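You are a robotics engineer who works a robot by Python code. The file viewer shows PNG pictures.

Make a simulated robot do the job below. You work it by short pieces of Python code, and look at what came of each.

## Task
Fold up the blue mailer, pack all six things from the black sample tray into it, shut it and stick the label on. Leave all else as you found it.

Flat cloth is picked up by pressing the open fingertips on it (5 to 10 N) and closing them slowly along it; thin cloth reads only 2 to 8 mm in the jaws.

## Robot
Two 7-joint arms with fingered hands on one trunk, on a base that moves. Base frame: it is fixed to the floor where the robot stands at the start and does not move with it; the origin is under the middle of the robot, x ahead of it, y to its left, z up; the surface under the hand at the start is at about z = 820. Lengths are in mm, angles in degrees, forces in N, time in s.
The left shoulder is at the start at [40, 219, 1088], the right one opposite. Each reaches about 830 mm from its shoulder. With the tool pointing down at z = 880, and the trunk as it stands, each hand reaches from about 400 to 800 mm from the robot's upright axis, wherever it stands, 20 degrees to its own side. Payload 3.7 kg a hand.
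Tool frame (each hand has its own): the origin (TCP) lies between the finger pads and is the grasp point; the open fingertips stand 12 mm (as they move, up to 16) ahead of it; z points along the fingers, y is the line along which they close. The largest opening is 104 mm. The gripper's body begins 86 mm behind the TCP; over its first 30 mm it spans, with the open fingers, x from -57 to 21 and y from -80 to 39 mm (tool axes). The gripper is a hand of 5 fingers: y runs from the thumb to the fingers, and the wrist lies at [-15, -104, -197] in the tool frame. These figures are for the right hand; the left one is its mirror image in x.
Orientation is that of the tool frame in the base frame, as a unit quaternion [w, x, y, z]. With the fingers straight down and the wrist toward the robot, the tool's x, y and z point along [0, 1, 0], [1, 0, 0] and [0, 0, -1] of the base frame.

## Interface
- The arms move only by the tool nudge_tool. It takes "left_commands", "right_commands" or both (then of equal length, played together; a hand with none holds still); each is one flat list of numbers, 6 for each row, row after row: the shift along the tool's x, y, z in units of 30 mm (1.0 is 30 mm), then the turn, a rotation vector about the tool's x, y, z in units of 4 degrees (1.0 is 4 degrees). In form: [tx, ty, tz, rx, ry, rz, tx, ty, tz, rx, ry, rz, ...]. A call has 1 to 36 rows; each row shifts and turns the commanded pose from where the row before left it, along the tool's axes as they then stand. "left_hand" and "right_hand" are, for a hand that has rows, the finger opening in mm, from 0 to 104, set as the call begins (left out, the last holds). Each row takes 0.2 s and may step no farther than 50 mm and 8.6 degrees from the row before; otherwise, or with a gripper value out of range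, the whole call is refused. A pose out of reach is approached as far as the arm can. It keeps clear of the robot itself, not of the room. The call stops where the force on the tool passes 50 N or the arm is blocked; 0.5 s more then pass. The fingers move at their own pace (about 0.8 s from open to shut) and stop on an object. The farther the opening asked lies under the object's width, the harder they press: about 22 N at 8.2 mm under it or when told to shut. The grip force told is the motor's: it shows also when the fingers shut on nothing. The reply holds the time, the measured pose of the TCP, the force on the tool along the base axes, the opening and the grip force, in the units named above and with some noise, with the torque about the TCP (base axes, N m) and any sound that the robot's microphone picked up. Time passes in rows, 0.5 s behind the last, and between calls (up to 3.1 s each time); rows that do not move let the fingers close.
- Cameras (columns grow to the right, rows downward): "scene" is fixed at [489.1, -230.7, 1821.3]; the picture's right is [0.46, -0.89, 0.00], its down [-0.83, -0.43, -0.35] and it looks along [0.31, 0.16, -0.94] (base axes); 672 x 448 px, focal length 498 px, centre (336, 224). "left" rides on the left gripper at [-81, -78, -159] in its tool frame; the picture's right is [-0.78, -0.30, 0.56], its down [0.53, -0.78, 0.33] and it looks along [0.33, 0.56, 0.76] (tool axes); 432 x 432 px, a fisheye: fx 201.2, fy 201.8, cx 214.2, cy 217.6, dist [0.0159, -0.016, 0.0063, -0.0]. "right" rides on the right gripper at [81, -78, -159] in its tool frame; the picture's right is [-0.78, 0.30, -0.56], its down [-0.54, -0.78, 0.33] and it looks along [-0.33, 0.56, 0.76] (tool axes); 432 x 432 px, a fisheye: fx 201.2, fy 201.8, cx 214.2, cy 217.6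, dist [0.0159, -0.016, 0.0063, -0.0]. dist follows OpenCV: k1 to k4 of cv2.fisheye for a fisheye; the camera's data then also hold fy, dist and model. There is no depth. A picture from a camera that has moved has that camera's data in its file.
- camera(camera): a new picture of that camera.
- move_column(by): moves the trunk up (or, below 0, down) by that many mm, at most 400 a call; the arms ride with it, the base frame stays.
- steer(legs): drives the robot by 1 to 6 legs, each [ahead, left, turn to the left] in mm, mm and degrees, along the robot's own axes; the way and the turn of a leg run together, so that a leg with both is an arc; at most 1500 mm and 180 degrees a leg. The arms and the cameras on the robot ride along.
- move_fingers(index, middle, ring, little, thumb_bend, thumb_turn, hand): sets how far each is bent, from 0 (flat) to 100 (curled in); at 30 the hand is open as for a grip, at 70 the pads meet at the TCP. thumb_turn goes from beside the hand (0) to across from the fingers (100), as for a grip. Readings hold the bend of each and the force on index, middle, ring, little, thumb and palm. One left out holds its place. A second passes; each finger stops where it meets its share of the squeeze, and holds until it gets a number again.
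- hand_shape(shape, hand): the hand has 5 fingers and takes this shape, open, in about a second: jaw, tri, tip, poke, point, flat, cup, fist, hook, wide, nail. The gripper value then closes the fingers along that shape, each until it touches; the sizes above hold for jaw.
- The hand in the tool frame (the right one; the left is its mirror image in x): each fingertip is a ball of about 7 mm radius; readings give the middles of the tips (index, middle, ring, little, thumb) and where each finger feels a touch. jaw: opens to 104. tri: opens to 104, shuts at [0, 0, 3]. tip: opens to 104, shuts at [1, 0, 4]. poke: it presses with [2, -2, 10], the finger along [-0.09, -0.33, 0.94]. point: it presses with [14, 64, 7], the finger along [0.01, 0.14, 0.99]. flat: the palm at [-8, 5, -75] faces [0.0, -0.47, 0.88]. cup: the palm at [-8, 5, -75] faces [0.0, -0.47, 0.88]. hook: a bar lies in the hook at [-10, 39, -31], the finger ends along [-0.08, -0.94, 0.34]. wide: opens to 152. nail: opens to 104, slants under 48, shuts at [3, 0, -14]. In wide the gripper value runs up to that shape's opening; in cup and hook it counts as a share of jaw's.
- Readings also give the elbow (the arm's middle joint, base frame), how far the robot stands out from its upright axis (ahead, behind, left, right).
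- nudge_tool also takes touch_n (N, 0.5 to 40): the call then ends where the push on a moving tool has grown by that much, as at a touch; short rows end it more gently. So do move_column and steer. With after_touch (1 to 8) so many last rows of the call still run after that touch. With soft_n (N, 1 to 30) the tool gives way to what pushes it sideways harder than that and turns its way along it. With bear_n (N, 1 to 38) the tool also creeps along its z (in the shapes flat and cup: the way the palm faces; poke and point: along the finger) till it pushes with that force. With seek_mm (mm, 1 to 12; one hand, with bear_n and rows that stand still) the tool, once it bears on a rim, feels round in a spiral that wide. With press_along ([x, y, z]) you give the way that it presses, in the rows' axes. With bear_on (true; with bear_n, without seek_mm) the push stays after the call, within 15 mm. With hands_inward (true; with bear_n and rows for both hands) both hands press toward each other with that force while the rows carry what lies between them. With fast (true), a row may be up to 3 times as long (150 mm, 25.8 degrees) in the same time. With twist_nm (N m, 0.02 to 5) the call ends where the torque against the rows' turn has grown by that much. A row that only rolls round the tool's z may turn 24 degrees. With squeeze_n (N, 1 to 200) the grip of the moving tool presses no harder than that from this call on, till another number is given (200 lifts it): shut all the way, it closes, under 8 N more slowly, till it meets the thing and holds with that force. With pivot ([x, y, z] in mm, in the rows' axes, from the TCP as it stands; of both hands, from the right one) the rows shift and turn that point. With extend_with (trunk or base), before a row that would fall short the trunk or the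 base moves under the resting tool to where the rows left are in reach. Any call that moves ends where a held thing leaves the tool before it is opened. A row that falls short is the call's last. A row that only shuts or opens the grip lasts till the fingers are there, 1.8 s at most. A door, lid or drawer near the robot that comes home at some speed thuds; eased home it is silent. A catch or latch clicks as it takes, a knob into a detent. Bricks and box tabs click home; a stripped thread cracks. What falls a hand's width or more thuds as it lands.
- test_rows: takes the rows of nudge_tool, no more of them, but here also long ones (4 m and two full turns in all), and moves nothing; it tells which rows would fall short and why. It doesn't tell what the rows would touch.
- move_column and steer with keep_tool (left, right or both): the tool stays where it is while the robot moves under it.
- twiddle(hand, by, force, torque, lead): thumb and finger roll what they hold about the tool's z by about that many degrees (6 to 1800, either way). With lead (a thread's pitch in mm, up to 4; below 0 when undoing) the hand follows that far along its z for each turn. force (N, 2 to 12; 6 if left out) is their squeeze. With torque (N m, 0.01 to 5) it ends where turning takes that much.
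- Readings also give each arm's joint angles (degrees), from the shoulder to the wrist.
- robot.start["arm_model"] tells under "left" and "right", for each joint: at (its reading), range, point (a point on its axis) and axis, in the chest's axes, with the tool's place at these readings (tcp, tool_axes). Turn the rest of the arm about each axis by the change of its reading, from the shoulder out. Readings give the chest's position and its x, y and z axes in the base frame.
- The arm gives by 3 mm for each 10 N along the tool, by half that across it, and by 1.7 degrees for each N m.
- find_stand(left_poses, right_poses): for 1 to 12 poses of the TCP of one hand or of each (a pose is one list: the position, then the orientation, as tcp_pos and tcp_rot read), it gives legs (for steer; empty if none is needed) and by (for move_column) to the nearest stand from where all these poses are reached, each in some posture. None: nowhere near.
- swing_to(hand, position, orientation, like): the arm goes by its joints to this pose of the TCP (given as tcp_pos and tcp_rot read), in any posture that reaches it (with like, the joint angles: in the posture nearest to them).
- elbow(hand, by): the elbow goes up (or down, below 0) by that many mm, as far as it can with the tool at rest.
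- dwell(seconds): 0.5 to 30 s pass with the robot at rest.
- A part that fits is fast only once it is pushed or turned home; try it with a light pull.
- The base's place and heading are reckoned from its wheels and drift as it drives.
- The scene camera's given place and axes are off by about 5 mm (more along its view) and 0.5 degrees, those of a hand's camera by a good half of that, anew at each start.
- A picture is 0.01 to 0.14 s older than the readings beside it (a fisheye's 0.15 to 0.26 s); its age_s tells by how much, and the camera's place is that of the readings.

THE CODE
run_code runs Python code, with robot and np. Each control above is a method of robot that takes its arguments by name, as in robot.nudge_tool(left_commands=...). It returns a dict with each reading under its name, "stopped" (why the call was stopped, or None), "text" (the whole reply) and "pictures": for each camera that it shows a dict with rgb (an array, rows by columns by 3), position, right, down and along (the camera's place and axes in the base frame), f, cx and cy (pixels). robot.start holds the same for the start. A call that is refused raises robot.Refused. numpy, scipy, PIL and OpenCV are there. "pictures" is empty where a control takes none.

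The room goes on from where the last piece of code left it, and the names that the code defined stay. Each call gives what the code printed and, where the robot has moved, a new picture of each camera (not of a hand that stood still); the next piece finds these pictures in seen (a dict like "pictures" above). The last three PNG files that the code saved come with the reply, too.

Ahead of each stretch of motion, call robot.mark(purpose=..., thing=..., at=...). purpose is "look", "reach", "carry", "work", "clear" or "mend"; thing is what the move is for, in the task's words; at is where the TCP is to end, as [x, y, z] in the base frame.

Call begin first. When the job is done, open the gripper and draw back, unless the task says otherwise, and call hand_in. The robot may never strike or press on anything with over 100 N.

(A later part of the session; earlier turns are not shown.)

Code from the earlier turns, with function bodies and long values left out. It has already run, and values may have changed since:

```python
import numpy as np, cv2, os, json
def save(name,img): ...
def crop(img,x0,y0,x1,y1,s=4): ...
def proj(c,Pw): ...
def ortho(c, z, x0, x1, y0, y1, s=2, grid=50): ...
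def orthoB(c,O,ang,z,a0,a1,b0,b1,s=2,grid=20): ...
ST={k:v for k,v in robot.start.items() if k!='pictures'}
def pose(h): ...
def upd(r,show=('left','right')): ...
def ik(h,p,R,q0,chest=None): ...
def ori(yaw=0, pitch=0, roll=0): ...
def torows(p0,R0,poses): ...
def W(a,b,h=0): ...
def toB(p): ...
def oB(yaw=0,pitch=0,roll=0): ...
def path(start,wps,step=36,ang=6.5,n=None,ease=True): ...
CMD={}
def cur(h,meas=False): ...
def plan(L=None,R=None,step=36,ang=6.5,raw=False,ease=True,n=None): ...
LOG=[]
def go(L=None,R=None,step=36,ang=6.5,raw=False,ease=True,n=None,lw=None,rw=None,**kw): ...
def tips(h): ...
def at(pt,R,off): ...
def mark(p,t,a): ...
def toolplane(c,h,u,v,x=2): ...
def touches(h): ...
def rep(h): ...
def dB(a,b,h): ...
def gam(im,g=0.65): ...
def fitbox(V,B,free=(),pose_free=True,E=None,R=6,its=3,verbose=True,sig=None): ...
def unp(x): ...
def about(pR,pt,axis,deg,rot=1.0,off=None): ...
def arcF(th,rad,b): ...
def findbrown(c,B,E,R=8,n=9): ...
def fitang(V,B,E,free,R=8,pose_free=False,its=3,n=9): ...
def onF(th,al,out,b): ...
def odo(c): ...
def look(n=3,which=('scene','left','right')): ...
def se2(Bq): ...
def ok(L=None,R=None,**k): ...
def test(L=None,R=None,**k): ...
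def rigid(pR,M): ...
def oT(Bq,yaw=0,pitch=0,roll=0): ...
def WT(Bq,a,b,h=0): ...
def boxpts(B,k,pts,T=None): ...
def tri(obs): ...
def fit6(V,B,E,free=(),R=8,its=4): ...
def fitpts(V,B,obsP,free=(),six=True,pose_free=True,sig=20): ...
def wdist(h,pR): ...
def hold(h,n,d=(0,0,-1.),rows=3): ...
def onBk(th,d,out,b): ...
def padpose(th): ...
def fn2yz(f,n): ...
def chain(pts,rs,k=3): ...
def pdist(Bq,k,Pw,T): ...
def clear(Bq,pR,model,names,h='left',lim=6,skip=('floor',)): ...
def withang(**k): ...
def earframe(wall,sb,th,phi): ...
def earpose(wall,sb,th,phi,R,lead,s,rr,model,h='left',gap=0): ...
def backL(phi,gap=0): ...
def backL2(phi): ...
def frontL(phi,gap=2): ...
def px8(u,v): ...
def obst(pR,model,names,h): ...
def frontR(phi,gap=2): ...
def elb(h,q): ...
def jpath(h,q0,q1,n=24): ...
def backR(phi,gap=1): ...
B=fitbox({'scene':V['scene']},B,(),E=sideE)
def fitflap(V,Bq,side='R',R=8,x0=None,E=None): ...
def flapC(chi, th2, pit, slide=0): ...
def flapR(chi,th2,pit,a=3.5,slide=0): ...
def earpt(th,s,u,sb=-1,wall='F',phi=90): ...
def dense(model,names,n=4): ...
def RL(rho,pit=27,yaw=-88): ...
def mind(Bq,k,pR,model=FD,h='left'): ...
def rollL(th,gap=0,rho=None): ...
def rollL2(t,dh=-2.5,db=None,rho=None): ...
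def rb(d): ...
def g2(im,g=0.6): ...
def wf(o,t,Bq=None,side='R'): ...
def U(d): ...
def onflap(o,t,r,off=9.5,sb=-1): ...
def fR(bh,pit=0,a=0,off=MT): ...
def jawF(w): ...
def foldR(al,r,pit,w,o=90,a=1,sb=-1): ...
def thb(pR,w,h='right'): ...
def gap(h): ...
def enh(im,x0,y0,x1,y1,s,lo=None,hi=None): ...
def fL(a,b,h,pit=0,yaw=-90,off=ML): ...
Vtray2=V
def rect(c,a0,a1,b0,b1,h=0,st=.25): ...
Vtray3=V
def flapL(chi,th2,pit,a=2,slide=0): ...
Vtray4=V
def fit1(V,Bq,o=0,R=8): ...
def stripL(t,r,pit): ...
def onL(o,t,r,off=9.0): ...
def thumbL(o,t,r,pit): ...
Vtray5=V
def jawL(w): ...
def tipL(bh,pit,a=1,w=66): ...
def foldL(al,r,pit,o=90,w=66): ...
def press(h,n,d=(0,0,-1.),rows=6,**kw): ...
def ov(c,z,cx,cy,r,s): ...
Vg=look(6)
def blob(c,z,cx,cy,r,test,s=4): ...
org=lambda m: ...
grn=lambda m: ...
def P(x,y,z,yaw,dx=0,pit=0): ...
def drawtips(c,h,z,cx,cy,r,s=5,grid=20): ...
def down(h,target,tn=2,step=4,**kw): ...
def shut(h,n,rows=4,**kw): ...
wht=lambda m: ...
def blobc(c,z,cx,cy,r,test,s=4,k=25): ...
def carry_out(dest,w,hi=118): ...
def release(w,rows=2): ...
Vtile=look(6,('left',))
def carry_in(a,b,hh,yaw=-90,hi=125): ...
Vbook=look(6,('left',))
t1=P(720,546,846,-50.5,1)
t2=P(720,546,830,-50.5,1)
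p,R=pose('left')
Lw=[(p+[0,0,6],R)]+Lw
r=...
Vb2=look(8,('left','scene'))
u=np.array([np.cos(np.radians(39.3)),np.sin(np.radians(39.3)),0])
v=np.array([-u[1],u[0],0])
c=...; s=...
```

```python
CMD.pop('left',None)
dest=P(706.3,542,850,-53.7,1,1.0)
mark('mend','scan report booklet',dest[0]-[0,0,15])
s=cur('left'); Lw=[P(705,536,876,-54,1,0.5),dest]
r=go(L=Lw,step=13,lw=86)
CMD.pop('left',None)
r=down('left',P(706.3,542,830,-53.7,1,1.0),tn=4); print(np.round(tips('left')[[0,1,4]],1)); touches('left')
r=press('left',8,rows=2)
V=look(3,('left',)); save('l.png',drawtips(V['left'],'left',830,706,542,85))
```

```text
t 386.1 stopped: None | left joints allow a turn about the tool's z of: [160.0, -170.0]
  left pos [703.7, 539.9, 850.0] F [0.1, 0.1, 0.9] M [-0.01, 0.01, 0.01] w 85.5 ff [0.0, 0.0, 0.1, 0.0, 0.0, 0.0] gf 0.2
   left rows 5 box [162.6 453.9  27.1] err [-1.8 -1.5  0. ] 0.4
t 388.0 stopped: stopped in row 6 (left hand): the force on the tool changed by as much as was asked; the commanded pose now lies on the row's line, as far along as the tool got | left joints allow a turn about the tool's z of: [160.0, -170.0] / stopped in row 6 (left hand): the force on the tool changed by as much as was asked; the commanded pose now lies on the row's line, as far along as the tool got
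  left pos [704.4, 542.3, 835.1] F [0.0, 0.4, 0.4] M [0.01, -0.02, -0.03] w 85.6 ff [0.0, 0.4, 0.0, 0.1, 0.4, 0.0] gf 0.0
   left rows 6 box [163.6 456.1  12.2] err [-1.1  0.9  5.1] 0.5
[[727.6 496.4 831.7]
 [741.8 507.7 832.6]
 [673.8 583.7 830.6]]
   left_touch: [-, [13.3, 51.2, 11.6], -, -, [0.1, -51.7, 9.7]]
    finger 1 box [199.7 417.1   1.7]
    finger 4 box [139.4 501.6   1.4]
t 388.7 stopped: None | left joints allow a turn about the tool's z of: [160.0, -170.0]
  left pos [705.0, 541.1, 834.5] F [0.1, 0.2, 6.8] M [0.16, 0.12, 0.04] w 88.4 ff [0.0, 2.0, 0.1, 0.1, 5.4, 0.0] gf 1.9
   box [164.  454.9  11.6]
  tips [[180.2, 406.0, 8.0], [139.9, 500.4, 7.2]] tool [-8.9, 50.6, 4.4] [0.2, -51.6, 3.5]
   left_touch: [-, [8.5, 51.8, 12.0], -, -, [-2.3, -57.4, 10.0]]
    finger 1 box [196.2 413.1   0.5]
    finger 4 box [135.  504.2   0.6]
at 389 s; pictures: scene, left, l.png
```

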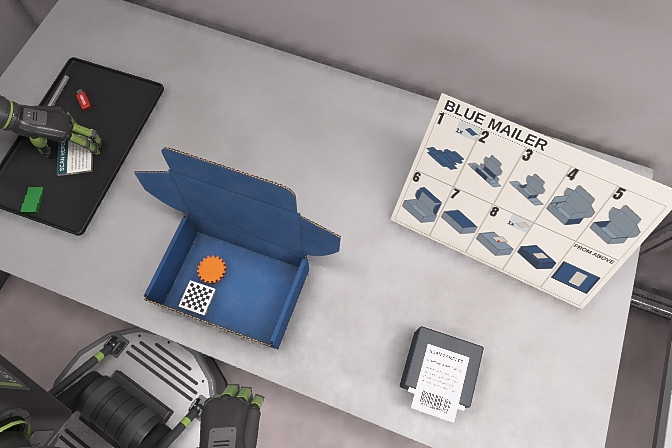

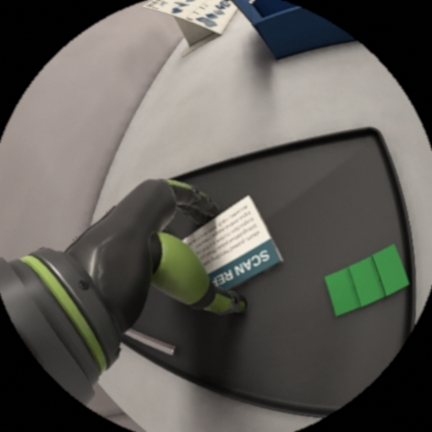

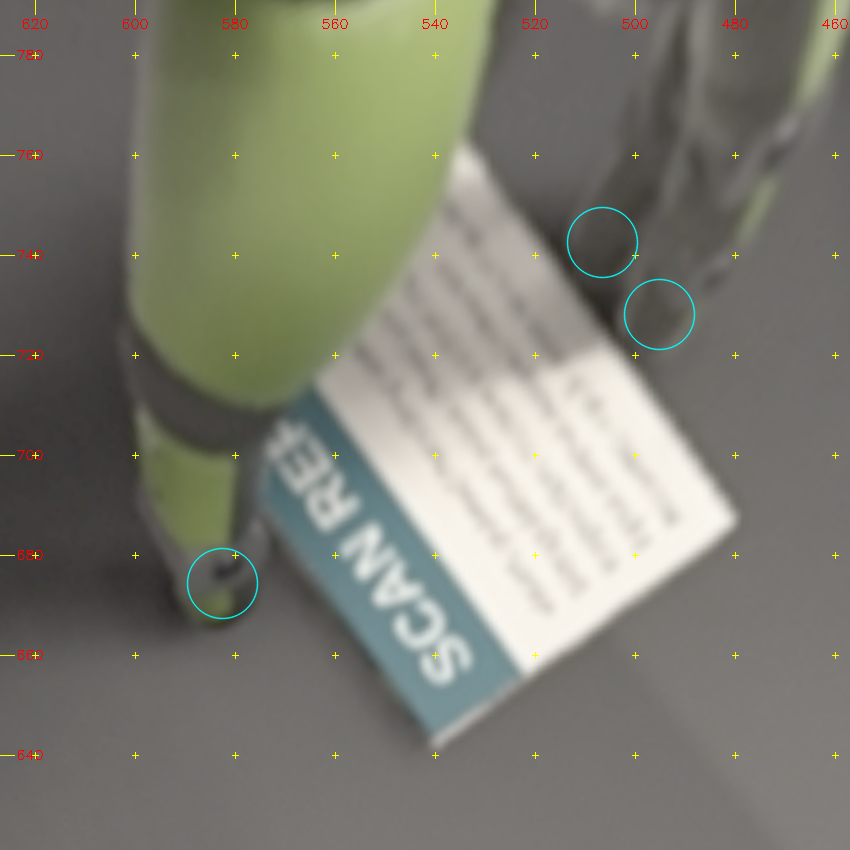

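```python
r=shut('left',8,rows=7,bear_n=4); print(np.round(tips('left')[[0,1,4]],1))
p,R=pose('left'); CMD.pop('left',None)
mark('carry','scan report booklet',W(-8,-50,13))
r=go(L=[(p+[0,0,d],R) for d in (2,5,10,16)],raw=True); touches('left'); print(ST['left_touch'])
```

```text
t 389.9 stopped: stopped in row 4 (left hand): the held thing left the tool; the commanded pose is now the measured one | left joints allow a turn about the tool's z of: [160.0, -170.0] / stopped in row 4 (left hand): the held thing left the tool; the commanded pose is now the measured one
  left pos [705.1, 543.7, 836.3] F [-0.6, 1.1, 1.0] M [0.04, 0.05, -0.01] w 73.3 ff [2.6, 2.7, 0.1, 0.0, 6.9, 0.0] gf 8.2
   left_touch: [[-8.5, 36.2, 4.5], [8.7, 37.0, 3.7], -, -, [-1.5, -40.4, 5.2]]
    finger 0 box [174.2 421.5   9.1]
    finger 1 box [189.7 428.9  10. ]
    finger 4 box [144.1 492.3   7.8]
   touch z [[720.0, 509.6, 832.0], [734.2, 519.2, 833.0], None, None, [679.8, 575.2, 830.8]]
[[723.3 505.1 833. ]
 [737.8 515.4 832.7]
 [679.5 578.2 831.9]]
t 391.1 stopped: None | left joints allow a turn about the tool's z of: [160.0, -170.0]
  left pos [704.6, 542.3, 853.5] F [1.0, -0.3, -1.2] M [0.0, -0.02, 0.0] w 72.1 ff [3.4, 3.1, 0.0, 0.0, 6.5, 0.0] gf 8.5
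   left rows 4 box [163.8 456.1  30.6] err [-0.5 -1.4  1.2] 0.1
   left_touch: [[-8.4, 35.9, 4.8], [8.9, 37.5, 5.4], -, -, [0.1, -38.0, 4.0]]
    finger 0 box [173.4 420.5  26.1]
    finger 1 box [189.4 427.2  25.6]
    finger 4 box [146.  489.6  26.2]
[[-8.4, 35.9, 4.8], [8.9, 37.5, 5.4], None, None, [0.1, -38.0, 4.0]]
at 391 s; pictures: scene, left
```

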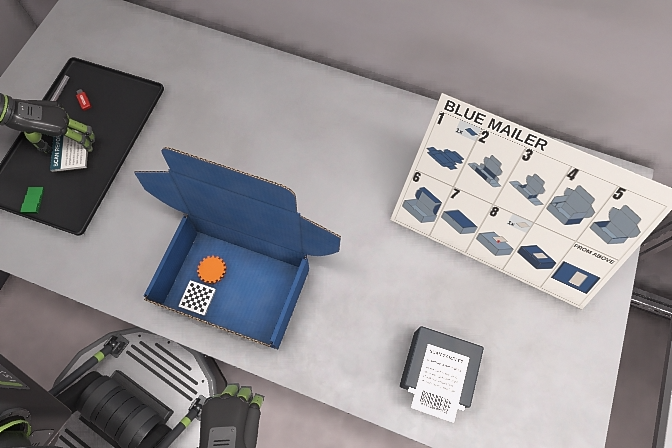

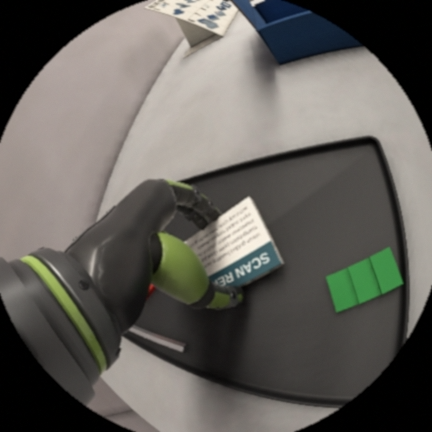

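```python
V0=look(3,('left',)); t0=np.array(ST['left_fingertips'])[[0,1,4]]
p,R=cur('left'); w1=(np.array([662,478,862.]),ori(-61,1.0))
r=go(L=[w1],step=14); touches('left'); print(t0,np.array(ST['left_fingertips'])[[0,1,4]])
V1=look(3,('left',))
save('l.png',np.hstack([g2(crop(x['left']['rgb'],170,180,300,320,5),0.7) for x in (V0,V1)]))
```

```text
t 392.7 stopped: None | left joints allow a turn about the tool's z of: [170.0, -160.0]
  left pos [660.9, 478.7, 862.1] F [0.0, 0.4, -0.3] M [0.02, 0.02, 0.0] w 72.1 ff [3.2, 3.1, 0.1, 0.1, 6.5, 0.1] gf 8.0
   left rows 7 box [111.2 399.7  39.2] err [-1.1  0.7  0.1] 0.2
   left_touch: [[-8.7, 35.9, 4.4], [9.0, 37.3, 4.8], -, -, [-0.4, -38.0, 4.8]]
    finger 0 box [115.5 362.9  35.3]
    finger 1 box [132.6 367.7  34.9]
    finger 4 box [ 97.6 435.1  33.8]
[[ -9.   41.1   4. ]
 [  9.3  42.2   4. ]
 [  0.3 -42.9   2.7]] [[ -9.   41.1   4. ]
 [  9.3  42.2   4. ]
 [  0.3 -42.9   2.7]]
at 393 s; pictures: scene, left, l.png
```

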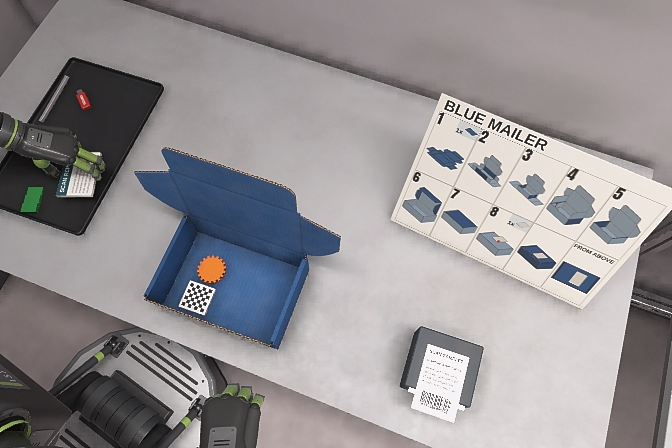

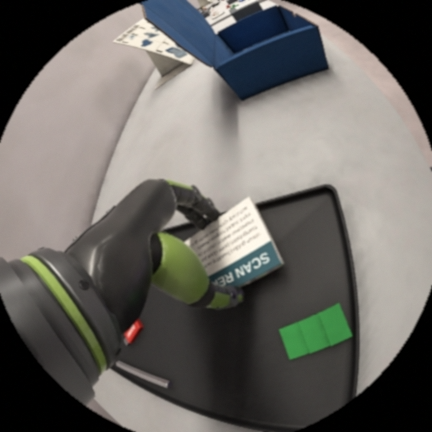

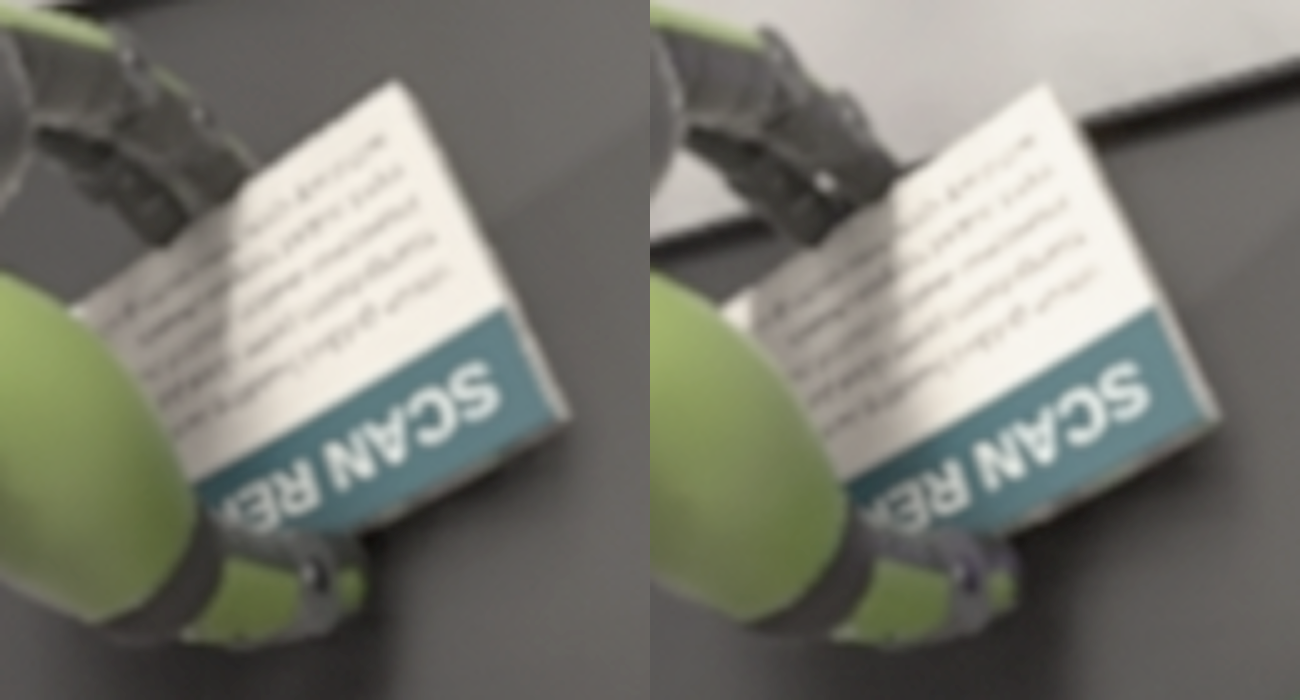

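```python
o=lambda y:oB(y,1.0)
Lw=[(W(40,320,70),o(-79)),(W(-2,235,112),o(-87)),(W(-8,130,118),o(-90)),(W(-8,30,110),o(-90)),(W(-8,-40,75),o(-90)),(W(-8,-49,42),o(-90)),(W(-8,-49,21),o(-90))]
if ok(L=Lw,step=24):
    r=go(L=Lw,step=24); touches('left')
    V=look(2,('left',)); save('l.png',g2(orthoB(V['left'],(B['x'],B['y']),B['yaw'],B['z']+10,-100,100,-130,140,3,20),0.7))
```

```text
25 rows: every row is in reach
t 398.7 stopped: None | left joints allow a turn about the tool's z of: [40.0, -70.0]
  left pos [608.4, 15.9, 842.2] F [-0.2, 0.0, -0.9] M [0.02, 0.0, -0.04] w 71.4 ff [3.1, 3.7, 0.0, 0.0, 7.0, 0.0] gf 8.1
   left rows 25 box [ -9.1 -50.3  19.3] err [-0.9 -1.5 -1.7] 0.2
   left_touch: [[-8.9, 36.0, 4.4], [8.4, 36.3, 5.2], -, -, [1.2, -38.0, 3.3]]
    finger 0 box [-18.1 -86.4  15.5]
    finger 1 box [ -0.8 -86.7  14.8]
    finger 4 box [ -7.8 -12.4  15.3]
at 399 s; pictures: scene, left, l.png
```

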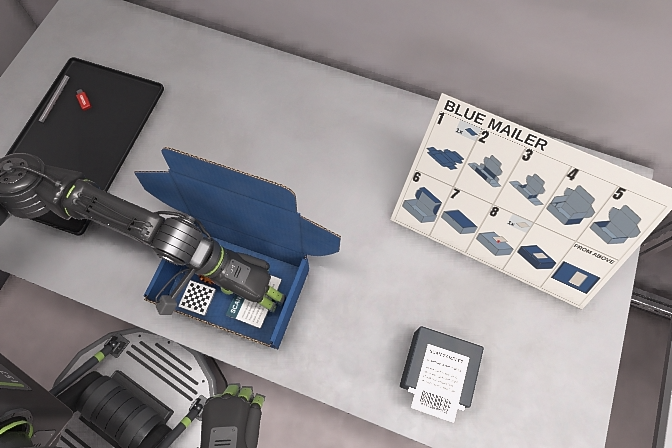

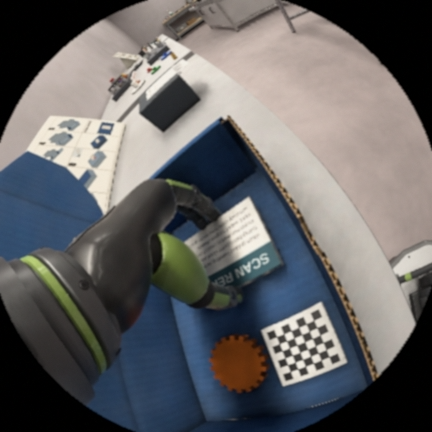

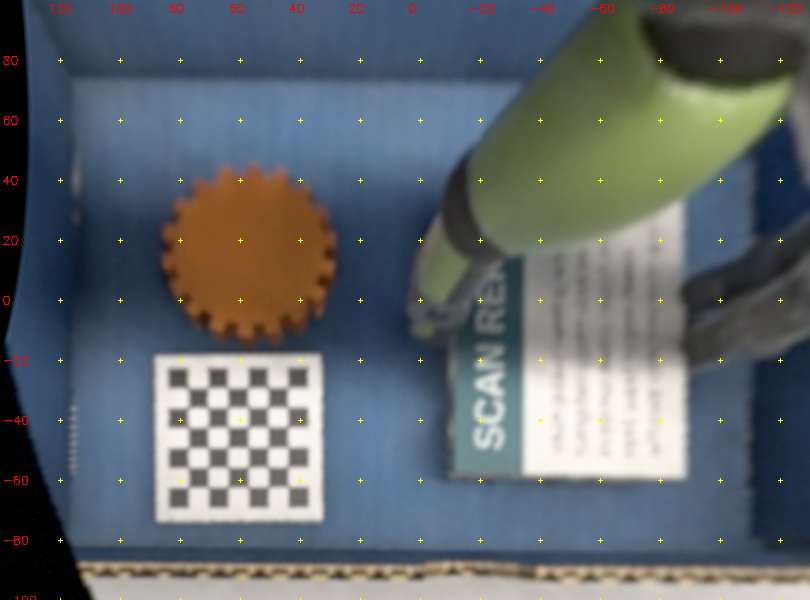

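```python
CMD.pop('left',None)
r=down('left',(W(-9,-50,8),oB(-90,1)),tn=2)
release(81,1)
dest=P(567,548.5,860,-63,0); p,R=pose('left'); q=toB(p); CMD.pop('left',None)
Lw=[(p+[0,0,22],R),(W(q[0],q[1]+18,70),R),(W(q[0],q[1]+90,108),oB(-90)),(W(-5,200,112),oB(-86)),(W(15,400,85),oB(-75)),(dest[0]+[0,-12,20],ori(-63.5)),dest]
if ok(L=Lw):
    mark('reach','green step block',dest[0]-[0,0,24])
    pl=plan(L=Lw)['left']; k=1
    r=go(L=pl[:k+1],raw=True); r=go(L=pl[k+1:],raw=True,lw=46)
V=look(3,('left',)); save('l.png',drawtips(V['left'],'left',835,570,550,60))
```

```text
t 400.0 stopped: stopped in row 3 (left hand): the force on the tool changed by as much as was asked; the commanded pose now lies on the row's line, as far along as the tool got | left joints allow a turn about the tool's z of: [40.0, -70.0] / stopped in row 3 (left hand): the force on the tool changed by as much as was asked; the commanded pose now lies on the row's line, as far along as the tool got
  left pos [610.7, 16.7, 834.7] F [1.0, 0.1, -0.2] M [0.0, -0.01, 0.0] w 70.2 ff [3.8, 4.0, 0.0, 0.1, 8.3, 0.0] gf 8.2
   left rows 3 box [ -6.7 -49.9  11.8] err [2.2 0.5 3.8] 0.2
t 401.3 stopped: None | left joints allow a turn about the tool's z of: [40.0, -70.0]
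  left pos [610.6, 16.9, 834.7] F [0.8, 0.2, -0.4] M [0.01, 0.01, 0.03] w 80.8 ff [0.0, 0.1, 0.1, 0.0, 0.0, 0.0] gf 0.1
18 rows: every row is in reach
t 402.4 stopped: None | left joints allow a turn about the tool's z of: [50.0, -70.0]
  left pos [606.4, 32.0, 890.6] F [-0.3, -0.8, 0.0] M [0.01, -0.01, 0.05] w 80.8 ff [0.0, 0.1, 0.0, 0.0, 0.1, 0.0] gf 0.0
   left rows 2 box [ -8.7 -34.1  67.7] err [-2.   0.5  1.5] 0.0
t 406.7 stopped: None | left joints allow a turn about the tool's z of: [190.0, -30.0]
  left pos [565.1, 547.9, 864.2] F [0.8, -0.1, 0.5] M [0.02, 0.02, -0.02] w 45.4 ff [0.0, 0.1, 0.0, 0.0, 0.1, 0.0] gf 0.1
   left rows 16 box [ 26.7 482.3  41.3] err [-1.9 -0.6  4.2] 0.2
at 407 s; pictures: scene, left, l.png
```

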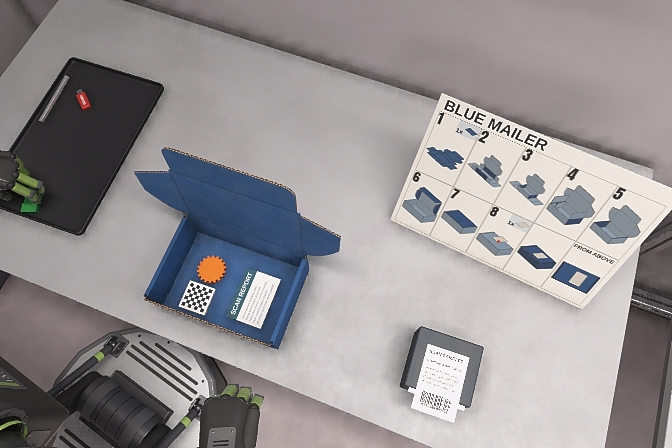

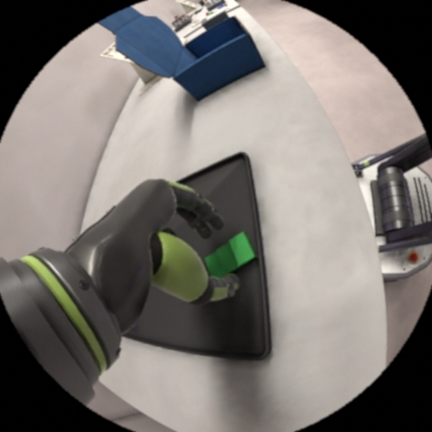

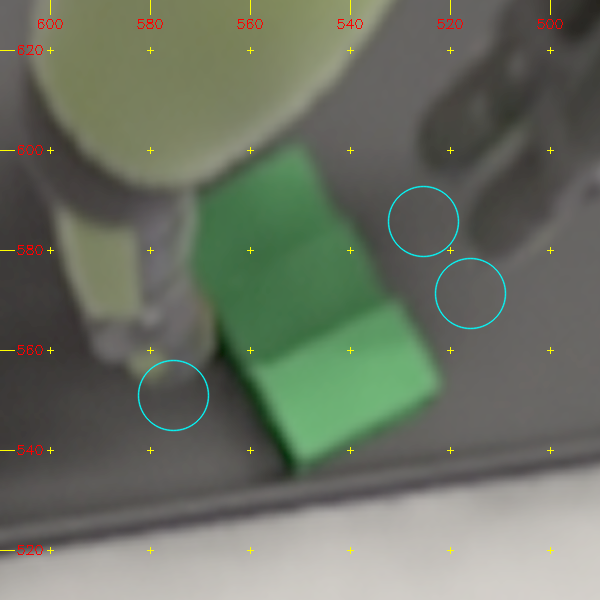

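```python
CMD.pop('left',None); s=cur('left')
r=go(L=[P(565.5,547.5,846,-63,0)],step=10,ease=False)
r=down('left',P(565.5,547.5,830,-63,0),tn=2); print(np.round(tips('left')[[0,1,4]],1),r.get('left_touch'))
r=shut('left',9,rows=2)
assert r['left_grip_width']>18
p,R=pose('left'); CMD.pop('left',None)
Lw=[(p+[0,0,5],R),(p+[0,0,20],R),(W(18,450,65),oB(-73)),(W(-10,250,112),oB(-84)),(W(-15,120,118),oB(-90)),(W(-15,10,105),oB(-90)),(W(-15,-45,65),oB(-90)),(W(-15,-50,30),oB(-90))]
if ok(L=Lw,step=32):
    mark('carry','green step block',W(-15,-50,20))
    r=go(L=Lw,step=32); touches('left')
```

```text
t 407.6 stopped: None | left joints allow a turn about the tool's z of: [190.0, -30.0]
  left pos [564.7, 548.5, 844.8] F [0.4, 0.5, -0.2] M [0.01, -0.04, 0.0] w 45.4 ff [0.0, 0.0, 0.1, 0.0, 0.0, 0.0] gf 0.0
   left rows 2 box [ 26.4 482.9  21.9] err [-0.8  1.  -1.2] 0.2
t 408.8 stopped: stopped in row 4 (left hand): the force on the tool changed by as much as was asked; the commanded pose now lies on the row's line, as far along as the tool got | left joints allow a turn about the tool's z of: [190.0, -40.0] / stopped in row 4 (left hand): the force on the tool changed by as much as was asked; the commanded pose now lies on the row's line, as far along as the tool got
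  left pos [567.4, 548.8, 836.6] F [-0.2, 0.1, 1.3] M [-0.02, -0.01, -0.01] w 45.6 ff [0.8, 0.0, 0.1, 0.0, 0.0, 0.0] gf 0.1
   left rows 4 box [ 29.1 482.8  13.7] err [1.9 1.3 6.6] 0.2
[[572.9 518.  832.8]
 [589.3 526.1 832.9]
 [553.5 576.4 833.4]] [[-13.0, 32.2, 11.9], None, None, None, None]
t 410.5 stopped: None | left joints allow a turn about the tool's z of: [190.0, -40.0]
  left pos [567.0, 548.9, 836.9] F [-0.9, 1.3, 1.5] M [0.06, 0.03, -0.03] w 26.4 ff [4.9, 3.6, 0.0, 0.0, 8.9, 0.1] gf 9.2
   left_touch: [[-8.5, 13.6, 3.9], [8.8, 15.2, 4.3], -, -, [0.4, -17.7, 4.9]]
    finger 0 box [ 24.9 467.4  10. ]
    finger 1 box [ 41.8 471.3   9.7]
    finger 4 box [ 23.5 499.9   9.1]
   touch z [[565.5, 532.9, 833.0], [581.7, 539.3, 832.6], None, None, [559.4, 564.9, 832.0]]
21 rows: every row is in reach
t 415.8 stopped: None | left joints allow a turn about the tool's z of: [40.0, -60.0]
  left pos [602.3, 14.3, 851.3] F [0.4, -0.7, -0.3] M [0.0, -0.01, -0.02] w 18.1 ff [4.0, 3.5, 0.1, 0.0, 8.0, 0.1] gf 8.9
   left rows 21 box [-15.4 -51.   28.4] err [-0.3 -1.  -1.6] 0.4
   left_touch: [[-8.9, 10.6, 5.1], [9.1, 10.9, 4.9], -, -, [4.1, -21.1, 11.5]]
    finger 0 box [-24.4 -61.6  23.3]
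    finger 1 box [ -6.4 -61.9  23.5]
    finger 4 box [-11.3 -29.9  16.8]
at 416 s; pictures: scene, left
```

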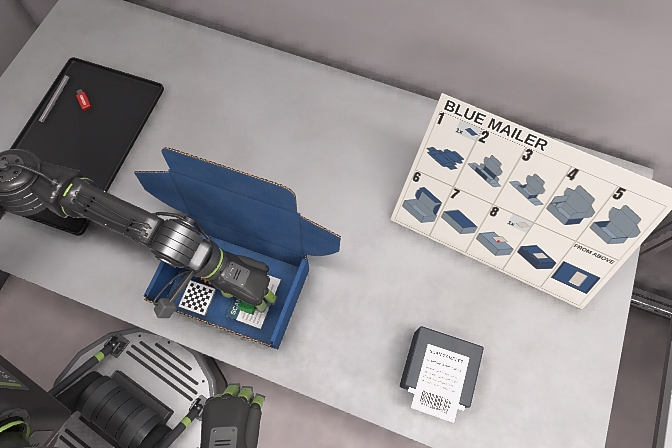

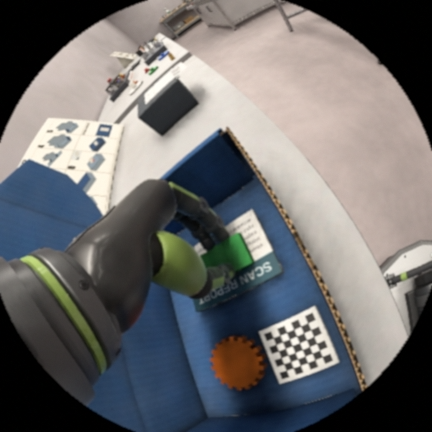

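```python
V0=look(3,('left',)); print(ST['left_fingertips'])
CMD.pop('left',None)
r=down('left',(W(-15,-51,17),oB(-90)),tn=1.5,step=3); touches('left')
release(44,1)
V1=look(3,('left',))
save('l.png',np.hstack([g2(crop(x['left']['rgb'],180,190,300,320,5),0.7) for x in (V0,V1)]))
```

```text
[[-9.4, 14.4, 4.7], [8.3, 14.1, 2.4], [24.7, -3.4, -65.1], [36.9, -6.0, -70.8], [0.6, -19.0, 3.5]]
t 416.9 stopped: stopped in row 3 (left hand): the force on the tool changed by as much as was asked; the commanded pose now lies on the row's line, as far along as the tool got | left joints allow a turn about the tool's z of: [40.0, -60.0] / stopped in row 3 (left hand): the force on the tool changed by as much as was asked; the commanded pose now lies on the row's line, as far along as the tool got
  left pos [600.8, 15.8, 849.5] F [-0.2, -0.5, 1.2] M [0.01, 0.02, 0.01] w 18.1 ff [4.2, 3.6, 0.0, 0.0, 9.6, 0.1] gf 8.4
   left rows 4 box [-16.7 -49.3  26.6] err [-1.9  1.5  9.6] 0.3
   left_touch: [[-9.2, 9.3, 5.5], [9.0, 11.1, 5.0], -, -, [3.0, -20.5, 9.9]]
    finger 0 box [-25.9 -58.5  21.1]
    finger 1 box [ -7.7 -60.4  21.5]
    finger 4 box [-13.6 -28.8  16.7]
t 418.4 stopped: None | left joints allow a turn about the tool's z of: [40.0, -60.0]
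  left pos [600.4, 15.7, 849.6] F [0.7, -1.1, 0.1] M [0.0, 0.04, 0.0] w 44.1 ff [0.0, 0.0, 0.0, 0.0, 0.0, 0.0] gf 0.1
at 418 s; pictures: scene, left, l.png
```

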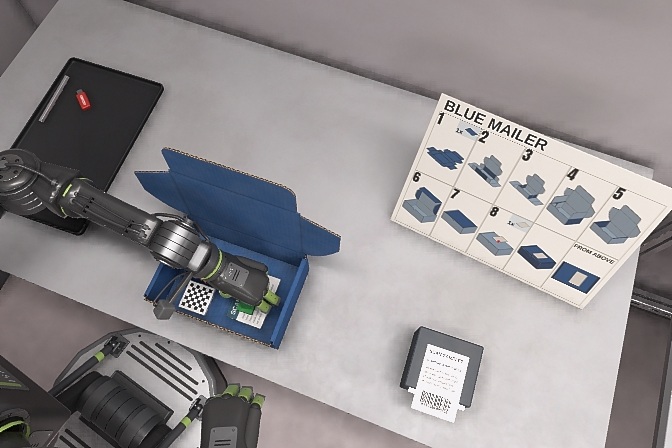

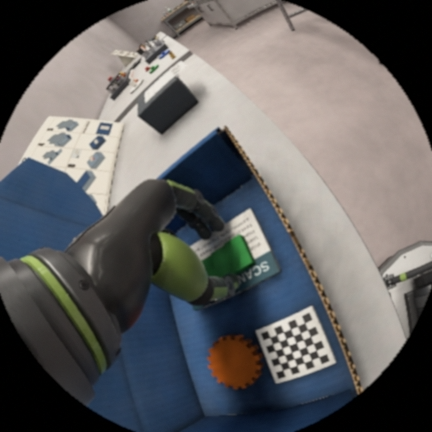

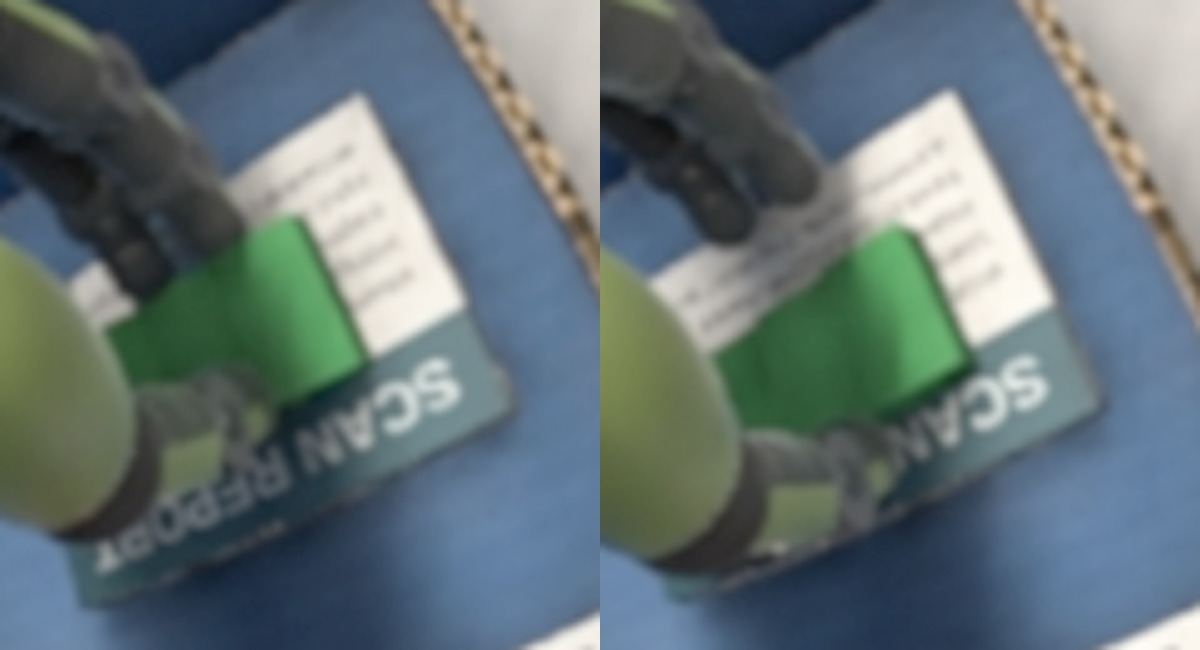

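```python
p,R=pose('left'); q=toB(p); CMD.pop('left',None)
dest=P(826,607,872,-33,-3)
Lw=[(p+[0,0,22],R),(W(q[0],q[1]+18,75),R),(W(q[0],q[1]+90,110),oB(-90)),(W(5,275,112),oB(-76)),(np.array([770,570,900.]),ori(-40)),dest]
if ok(L=Lw):
    mark('reach','red USB stick',[826,607,822])
    r=go(L=Lw)
    r=robot.hand_shape(shape='nail',hand='left'); upd(r,('left',)); LOG.append(r)
    r=go(L=[P(826,607,846,-33,-3)],step=7,lw=31); print(ST['left_fingertips'],np.round(tips('left')[[0,4]],1))
V=look(4,('left',)); save('l.png',drawtips(V['left'],'left',831,826,607,60))
red=lambda m:(m[...,0]>m[...,2]+35)&(m[...,0]>m[...,1]+35); print(blobc(V['left'],830,826,607,45,red))
```

```text
22 rows: every row is in reach
t 423.3 stopped: None | left joints allow a turn about the tool's z of: [60.0, -160.0]
  left pos [829.2, 607.6, 872.7] F [-0.3, -1.1, -0.7] M [0.02, 0.0, 0.01] w 44.1 ff [0.1, 0.1, 0.0, 0.1, 0.0, 0.0] gf 0.1
   left rows 22 box [296.7 502.3  49.8] err [ 1.6 -1.9  0.7] 0.2
t 424.2 stopped: None | 
  left pos [829.5, 607.1, 872.6] F [0.7, -0.6, 0.4] M [0.0, -0.02, -0.01] w 95.5 ff [0.1, 0.1, 0.0, 0.0, 0.1, 0.0] gf 0.1
t 426.3 stopped: None | left joints allow a turn about the tool's z of: [60.0, -160.0]
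  left pos [827.8, 607.0, 847.2] F [-0.2, 0.2, -0.5] M [0.02, 0.01, 0.0] w 31.9 ff [0.0, 0.0, 0.1, 0.1, 0.0, 0.0] gf 0.1
   left rows 5 box [295.2 501.9  24.3] err [ 0.2 -2.5  1.2] 0.2
[[-2.2, 23.2, -14.7], [8.8, -4.0, -47.0], [25.7, -6.9, -55.9], [37.3, -7.8, -62.5], [-0.9, -22.7, -15.6]] [[846.  592.5 862. ]
 [808.2 618.6 862.7]]
[822.2 604.5  47.7  23.4  56.6]
at 426 s; pictures: scene, left, l.png
```

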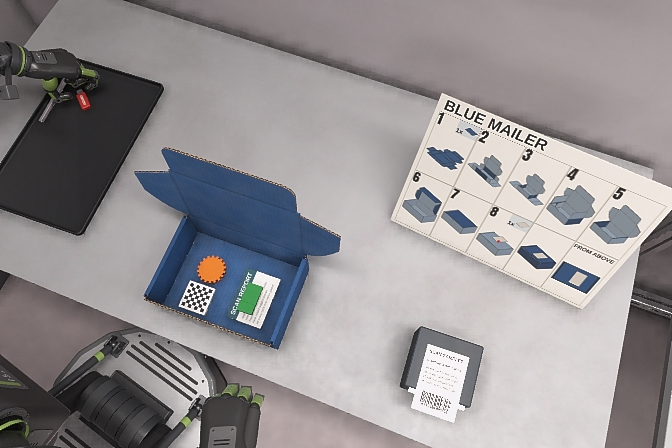

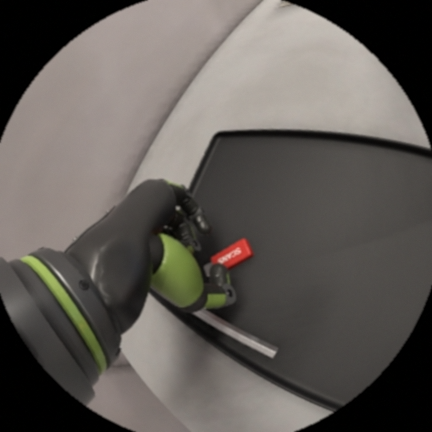

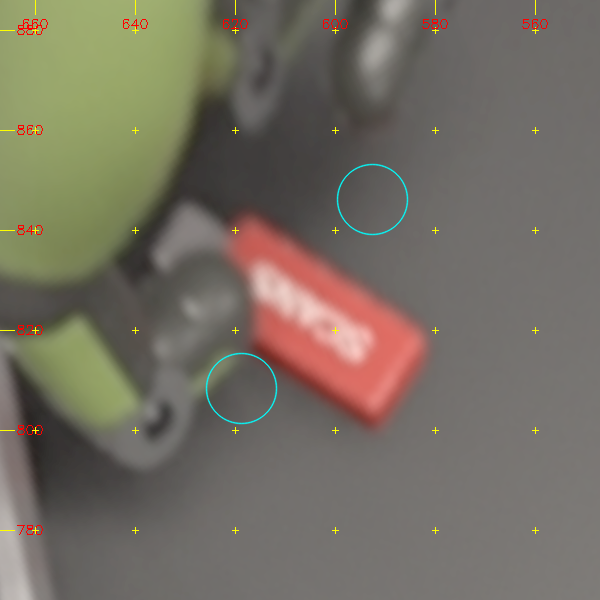

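```python
Vusb=V; CMD.pop('left',None)
def nailgo(x,y,z,yaw): return at([x,y,z],ori(yaw),[-1.5,0,-15])
r=go(L=[nailgo(824.7,607.3,838,-33.3)],step=9)
r=down('left',nailgo(824.7,607.3,824,-33.3),tn=2.5,step=3.5); print(np.round(tips('left')[[0,4]],1)); touches('left')
r=shut('left',5,rows=5,bear_n=3); print(ST['left_fingertips'][0],ST['left_fingertips'][4])
p,R=pose('left'); CMD.pop('left',None)
mark('carry','red USB stick',W(-44,58,5))
r=go(L=[(p+[0,0,d],R) for d in (4,11,19,27)],raw=True); touches('left')
V=look(3,('left',)); save('l.png',g2(crop(V['left']['rgb'],150,180,300,330,5),0.7))
```

```text
t 427.4 stopped: None | left joints allow a turn about the tool's z of: [60.0, -160.0]
  left pos [828.0, 609.5, 822.4] F [0.5, 0.3, 0.2] M [0.0, -0.02, -0.01] w 31.9 ff [0.0, 0.1, 0.0, 0.0, 0.0, 0.0] gf 0.0
   left rows 4 box [295.8 504.3  -0.5] err [ 2.5  0.9 -0.6] 0.3
t 428.6 stopped: stopped in row 4 (left hand): the force on the tool changed by as much as was asked; the commanded pose now lies on the row's line, as far along as the tool got | left joints allow a turn about the tool's z of: [50.0, -160.0] / stopped in row 4 (left hand): the force on the tool changed by as much as was asked; the commanded pose now lies on the row's line, as far along as the tool got
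  left pos [827.9, 609.3, 816.6] F [-0.7, 0.2, 0.7] M [-0.03, -0.03, 0.01] w 31.4 ff [1.0, 0.0, 0.0, 0.0, 0.0, 0.1] gf 0.1
   left rows 4 box [295.7 504.1  -6.3] err [2.4 0.7 7.6] 0.4
[[846.1 594.8 831.4]
 [808.3 620.9 832.1]]
   left_touch: [[-6.6, 18.2, -7.9], -, -, -, -]
    finger 0 box [304.9 487.1   1.6]
t 430.8 stopped: None | left joints allow a turn about the tool's z of: [50.0, -160.0]
  left pos [827.5, 609.4, 816.4] F [0.5, 0.8, 3.0] M [-0.02, -0.02, -0.01] w 15.3 ff [7.1, 0.1, 0.1, 0.0, 5.8, 0.0] gf 4.8
   left_touch: [[-3.4, 9.9, -9.5], -, -, -, [-2.3, -11.0, -13.8]]
    finger 0 box [300.4 495.2   3. ]
    finger 4 box [285.5 509.9   7.2]
   touch z [[833.9, 601.2, 825.9], None, None, None, [817.0, 613.5, 830.2]]
[-2.3, 14.6, -14.4] [-2.3, -17.4, -15.3]
t 432.0 stopped: None | left joints allow a turn about the tool's z of: [60.0, -160.0]
  left pos [826.3, 610.4, 842.8] F [-0.4, -0.6, 0.3] M [0.03, 0.03, 0.01] w 14.8 ff [4.6, 0.0, 0.0, 0.0, 4.5, 0.1] gf 5.0
   left rows 4 box [294.2 505.5  19.9] err [-1.2  1.  -0.6] 0.0
   left_touch: [[-2.1, 10.2, -11.8], -, -, -, [-1.6, -10.6, -13.9]]
    finger 0 box [300.5 497.2  31.7]
    finger 4 box [285.2 511.3  33.7]
at 432 s; pictures: scene, left, l.png
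```

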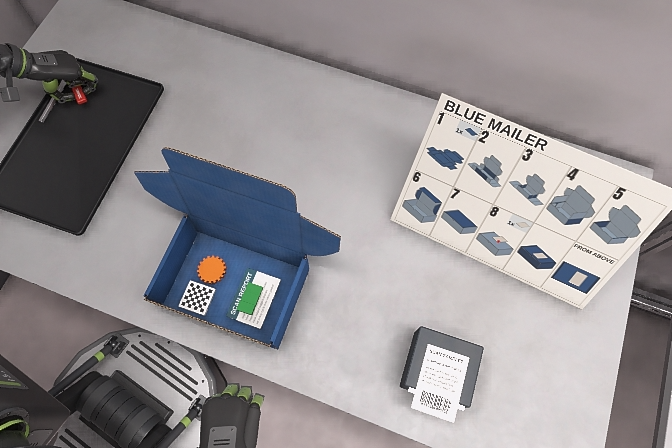

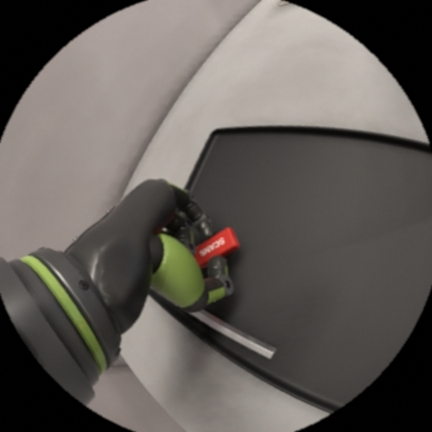

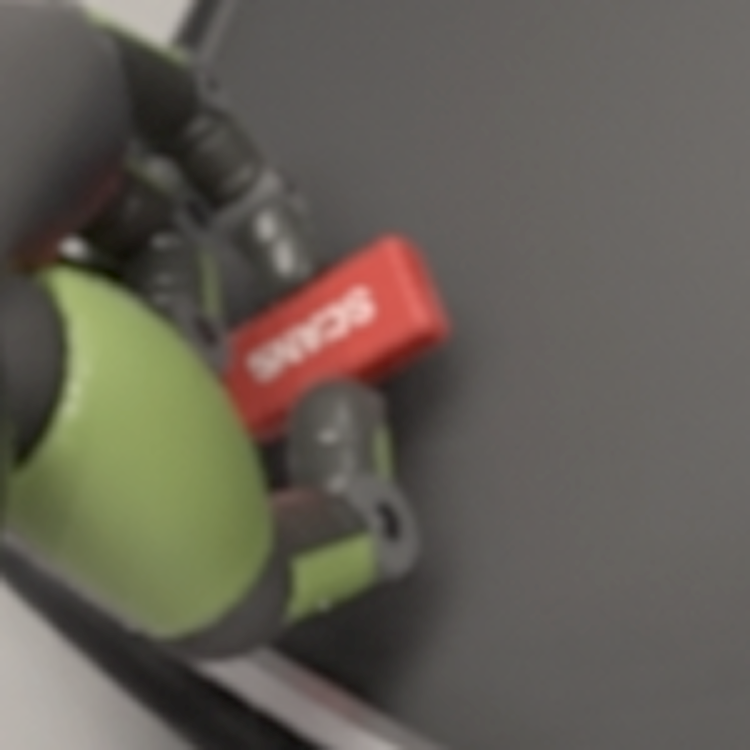

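```python
p,R=pose('left'); q=toB(p)
Lw=[(W(q[0]-30,q[1]-25,58),oB(-46)),(W(-5,280,105),oB(-76)),(W(-36,110,112),oB(-89)),(W(-36,55,80),oB(-90)),(W(-36,52,45),oB(-90)),(W(-36,52,15),oB(-90))]
if ok(L=Lw,step=28):
    r=go(L=Lw,step=28); touches('left')
    assert not r['stopped'] and r['left_grip_width']>10
    CMD.pop('left',None); r=down('left',(W(-36,52,-2),oB(-90)),tn=1.5,step=3); touches('left')
    if r['stopped']: release(30,1)
V=look(3,('left',)); save('l.png',g2(crop(V['left']['rgb'],150,180,300,330,5),0.7))
```

```text
26 rows: every row is in reach
t 438.2 stopped: None | left joints allow a turn about the tool's z of: [100.0, -110.0]
  left pos [562.3, 114.8, 834.8] F [0.4, 0.3, -0.5] M [-0.01, -0.01, 0.0] w 15.3 ff [5.8, 0.1, 0.0, 0.0, 5.8, 0.0] gf 5.3
   left rows 26 box [-40.1  54.3  11.9] err [-4.4  1.7 -3.1] 0.3
   left_touch: [[-1.3, 8.9, -10.4], -, -, -, [-1.5, -10.9, -13.1]]
    finger 0 box [-41.4  45.4  22.2]
    finger 4 box [-41.5  65.2  25. ]
t 439.9 stopped: stopped in row 5 (left hand): the force on the tool changed by as much as was asked; the commanded pose now lies on the row's line, as far along as the tool got | left joints allow a turn about the tool's z of: [100.0, -110.0] / stopped in row 5 (left hand): the force on the tool changed by as much as was asked; the commanded pose now lies on the row's line, as far along as the tool got
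  left pos [566.1, 113.9, 825.5] F [0.3, -0.3, -0.1] M [-0.02, -0.03, -0.04] w 15.4 ff [5.7, 0.0, 0.1, 0.0, 5.7, 0.0] gf 4.7
   left rows 5 box [-36.5  52.9   2.6] err [-0.6  0.8  4.6] 0.2
   left_touch: [[-1.0, 8.4, -11.7], -, -, -, [-1.6, -10.5, -13.6]]
    finger 0 box [-37.5  44.5  14.3]
    finger 4 box [-38.   63.4  16.2]
t 441.2 stopped: None | left joints allow a turn about the tool's z of: [100.0, -110.0]
  left pos [565.7, 114.6, 825.5] F [0.2, -0.5, 1.0] M [-0.01, -0.05, -0.01] w 30.7 ff [0.8, 0.0, 0.1, 0.0, 0.0, 0.1] gf 0.1
at 441 s; pictures: scene, left, l.png
```

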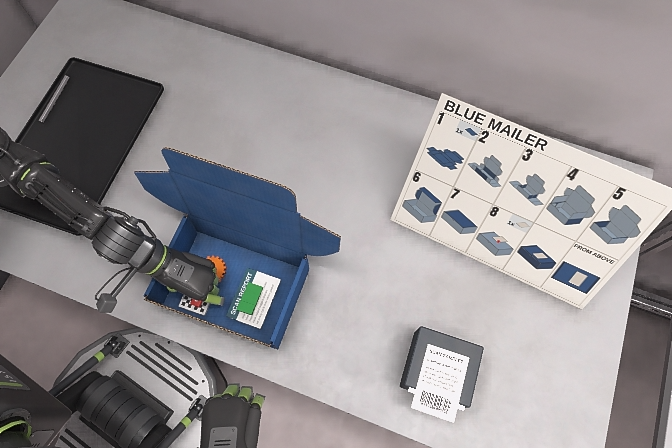

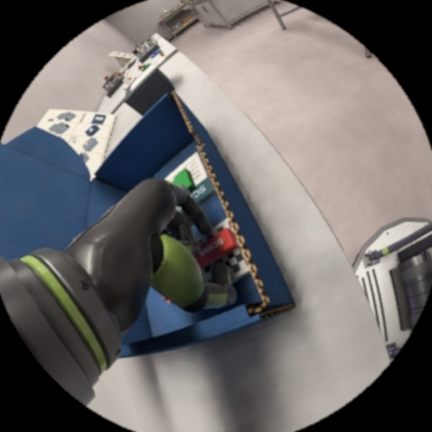

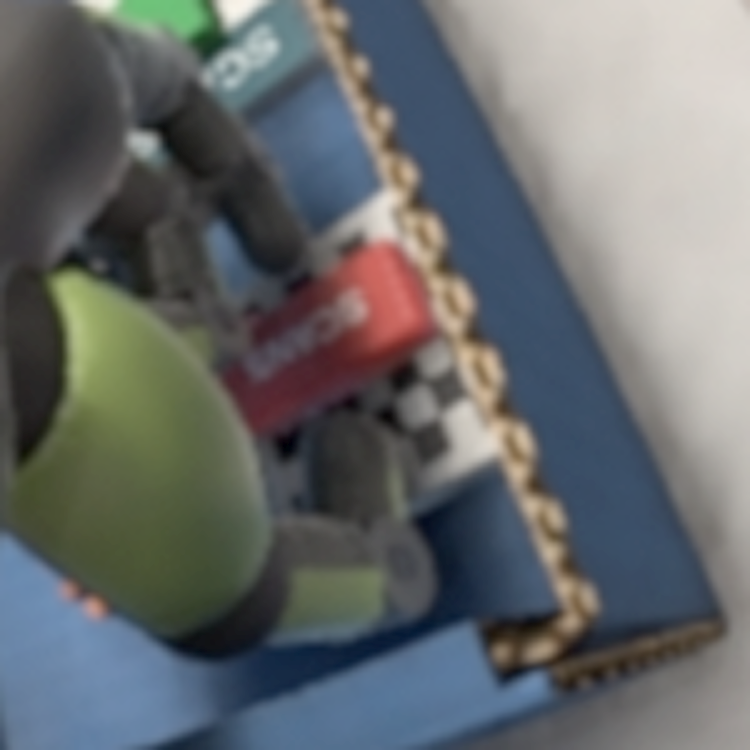

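```python
cams=[Vusb['left'],Vtile['left'],Vbook['left'],Vb2['left'],Vg['left'],look(6,('scene',))['scene']]
print([np.round(c['position']).tolist() for c in cams])
ims=[g2(orthoB(c,(797,670),11,828,-80,80,-25,45,3.4,20),0.6) for c in cams]
save('l.png',np.hstack(ims))
save('a.png',g2(crop(Vusb['left']['rgb'],180,290,320,410,7),0.6))
```

```text
[[717.0, 583.0, 1005.0], [764.0, 490.0, 1013.0], [610.0, 556.0, 1012.0], [589.0, 535.0, 1047.0], [483.0, 509.0, 1101.0], [495.0, -225.0, 1806.0]]
at 441 s; pictures: l.png, a.png
```

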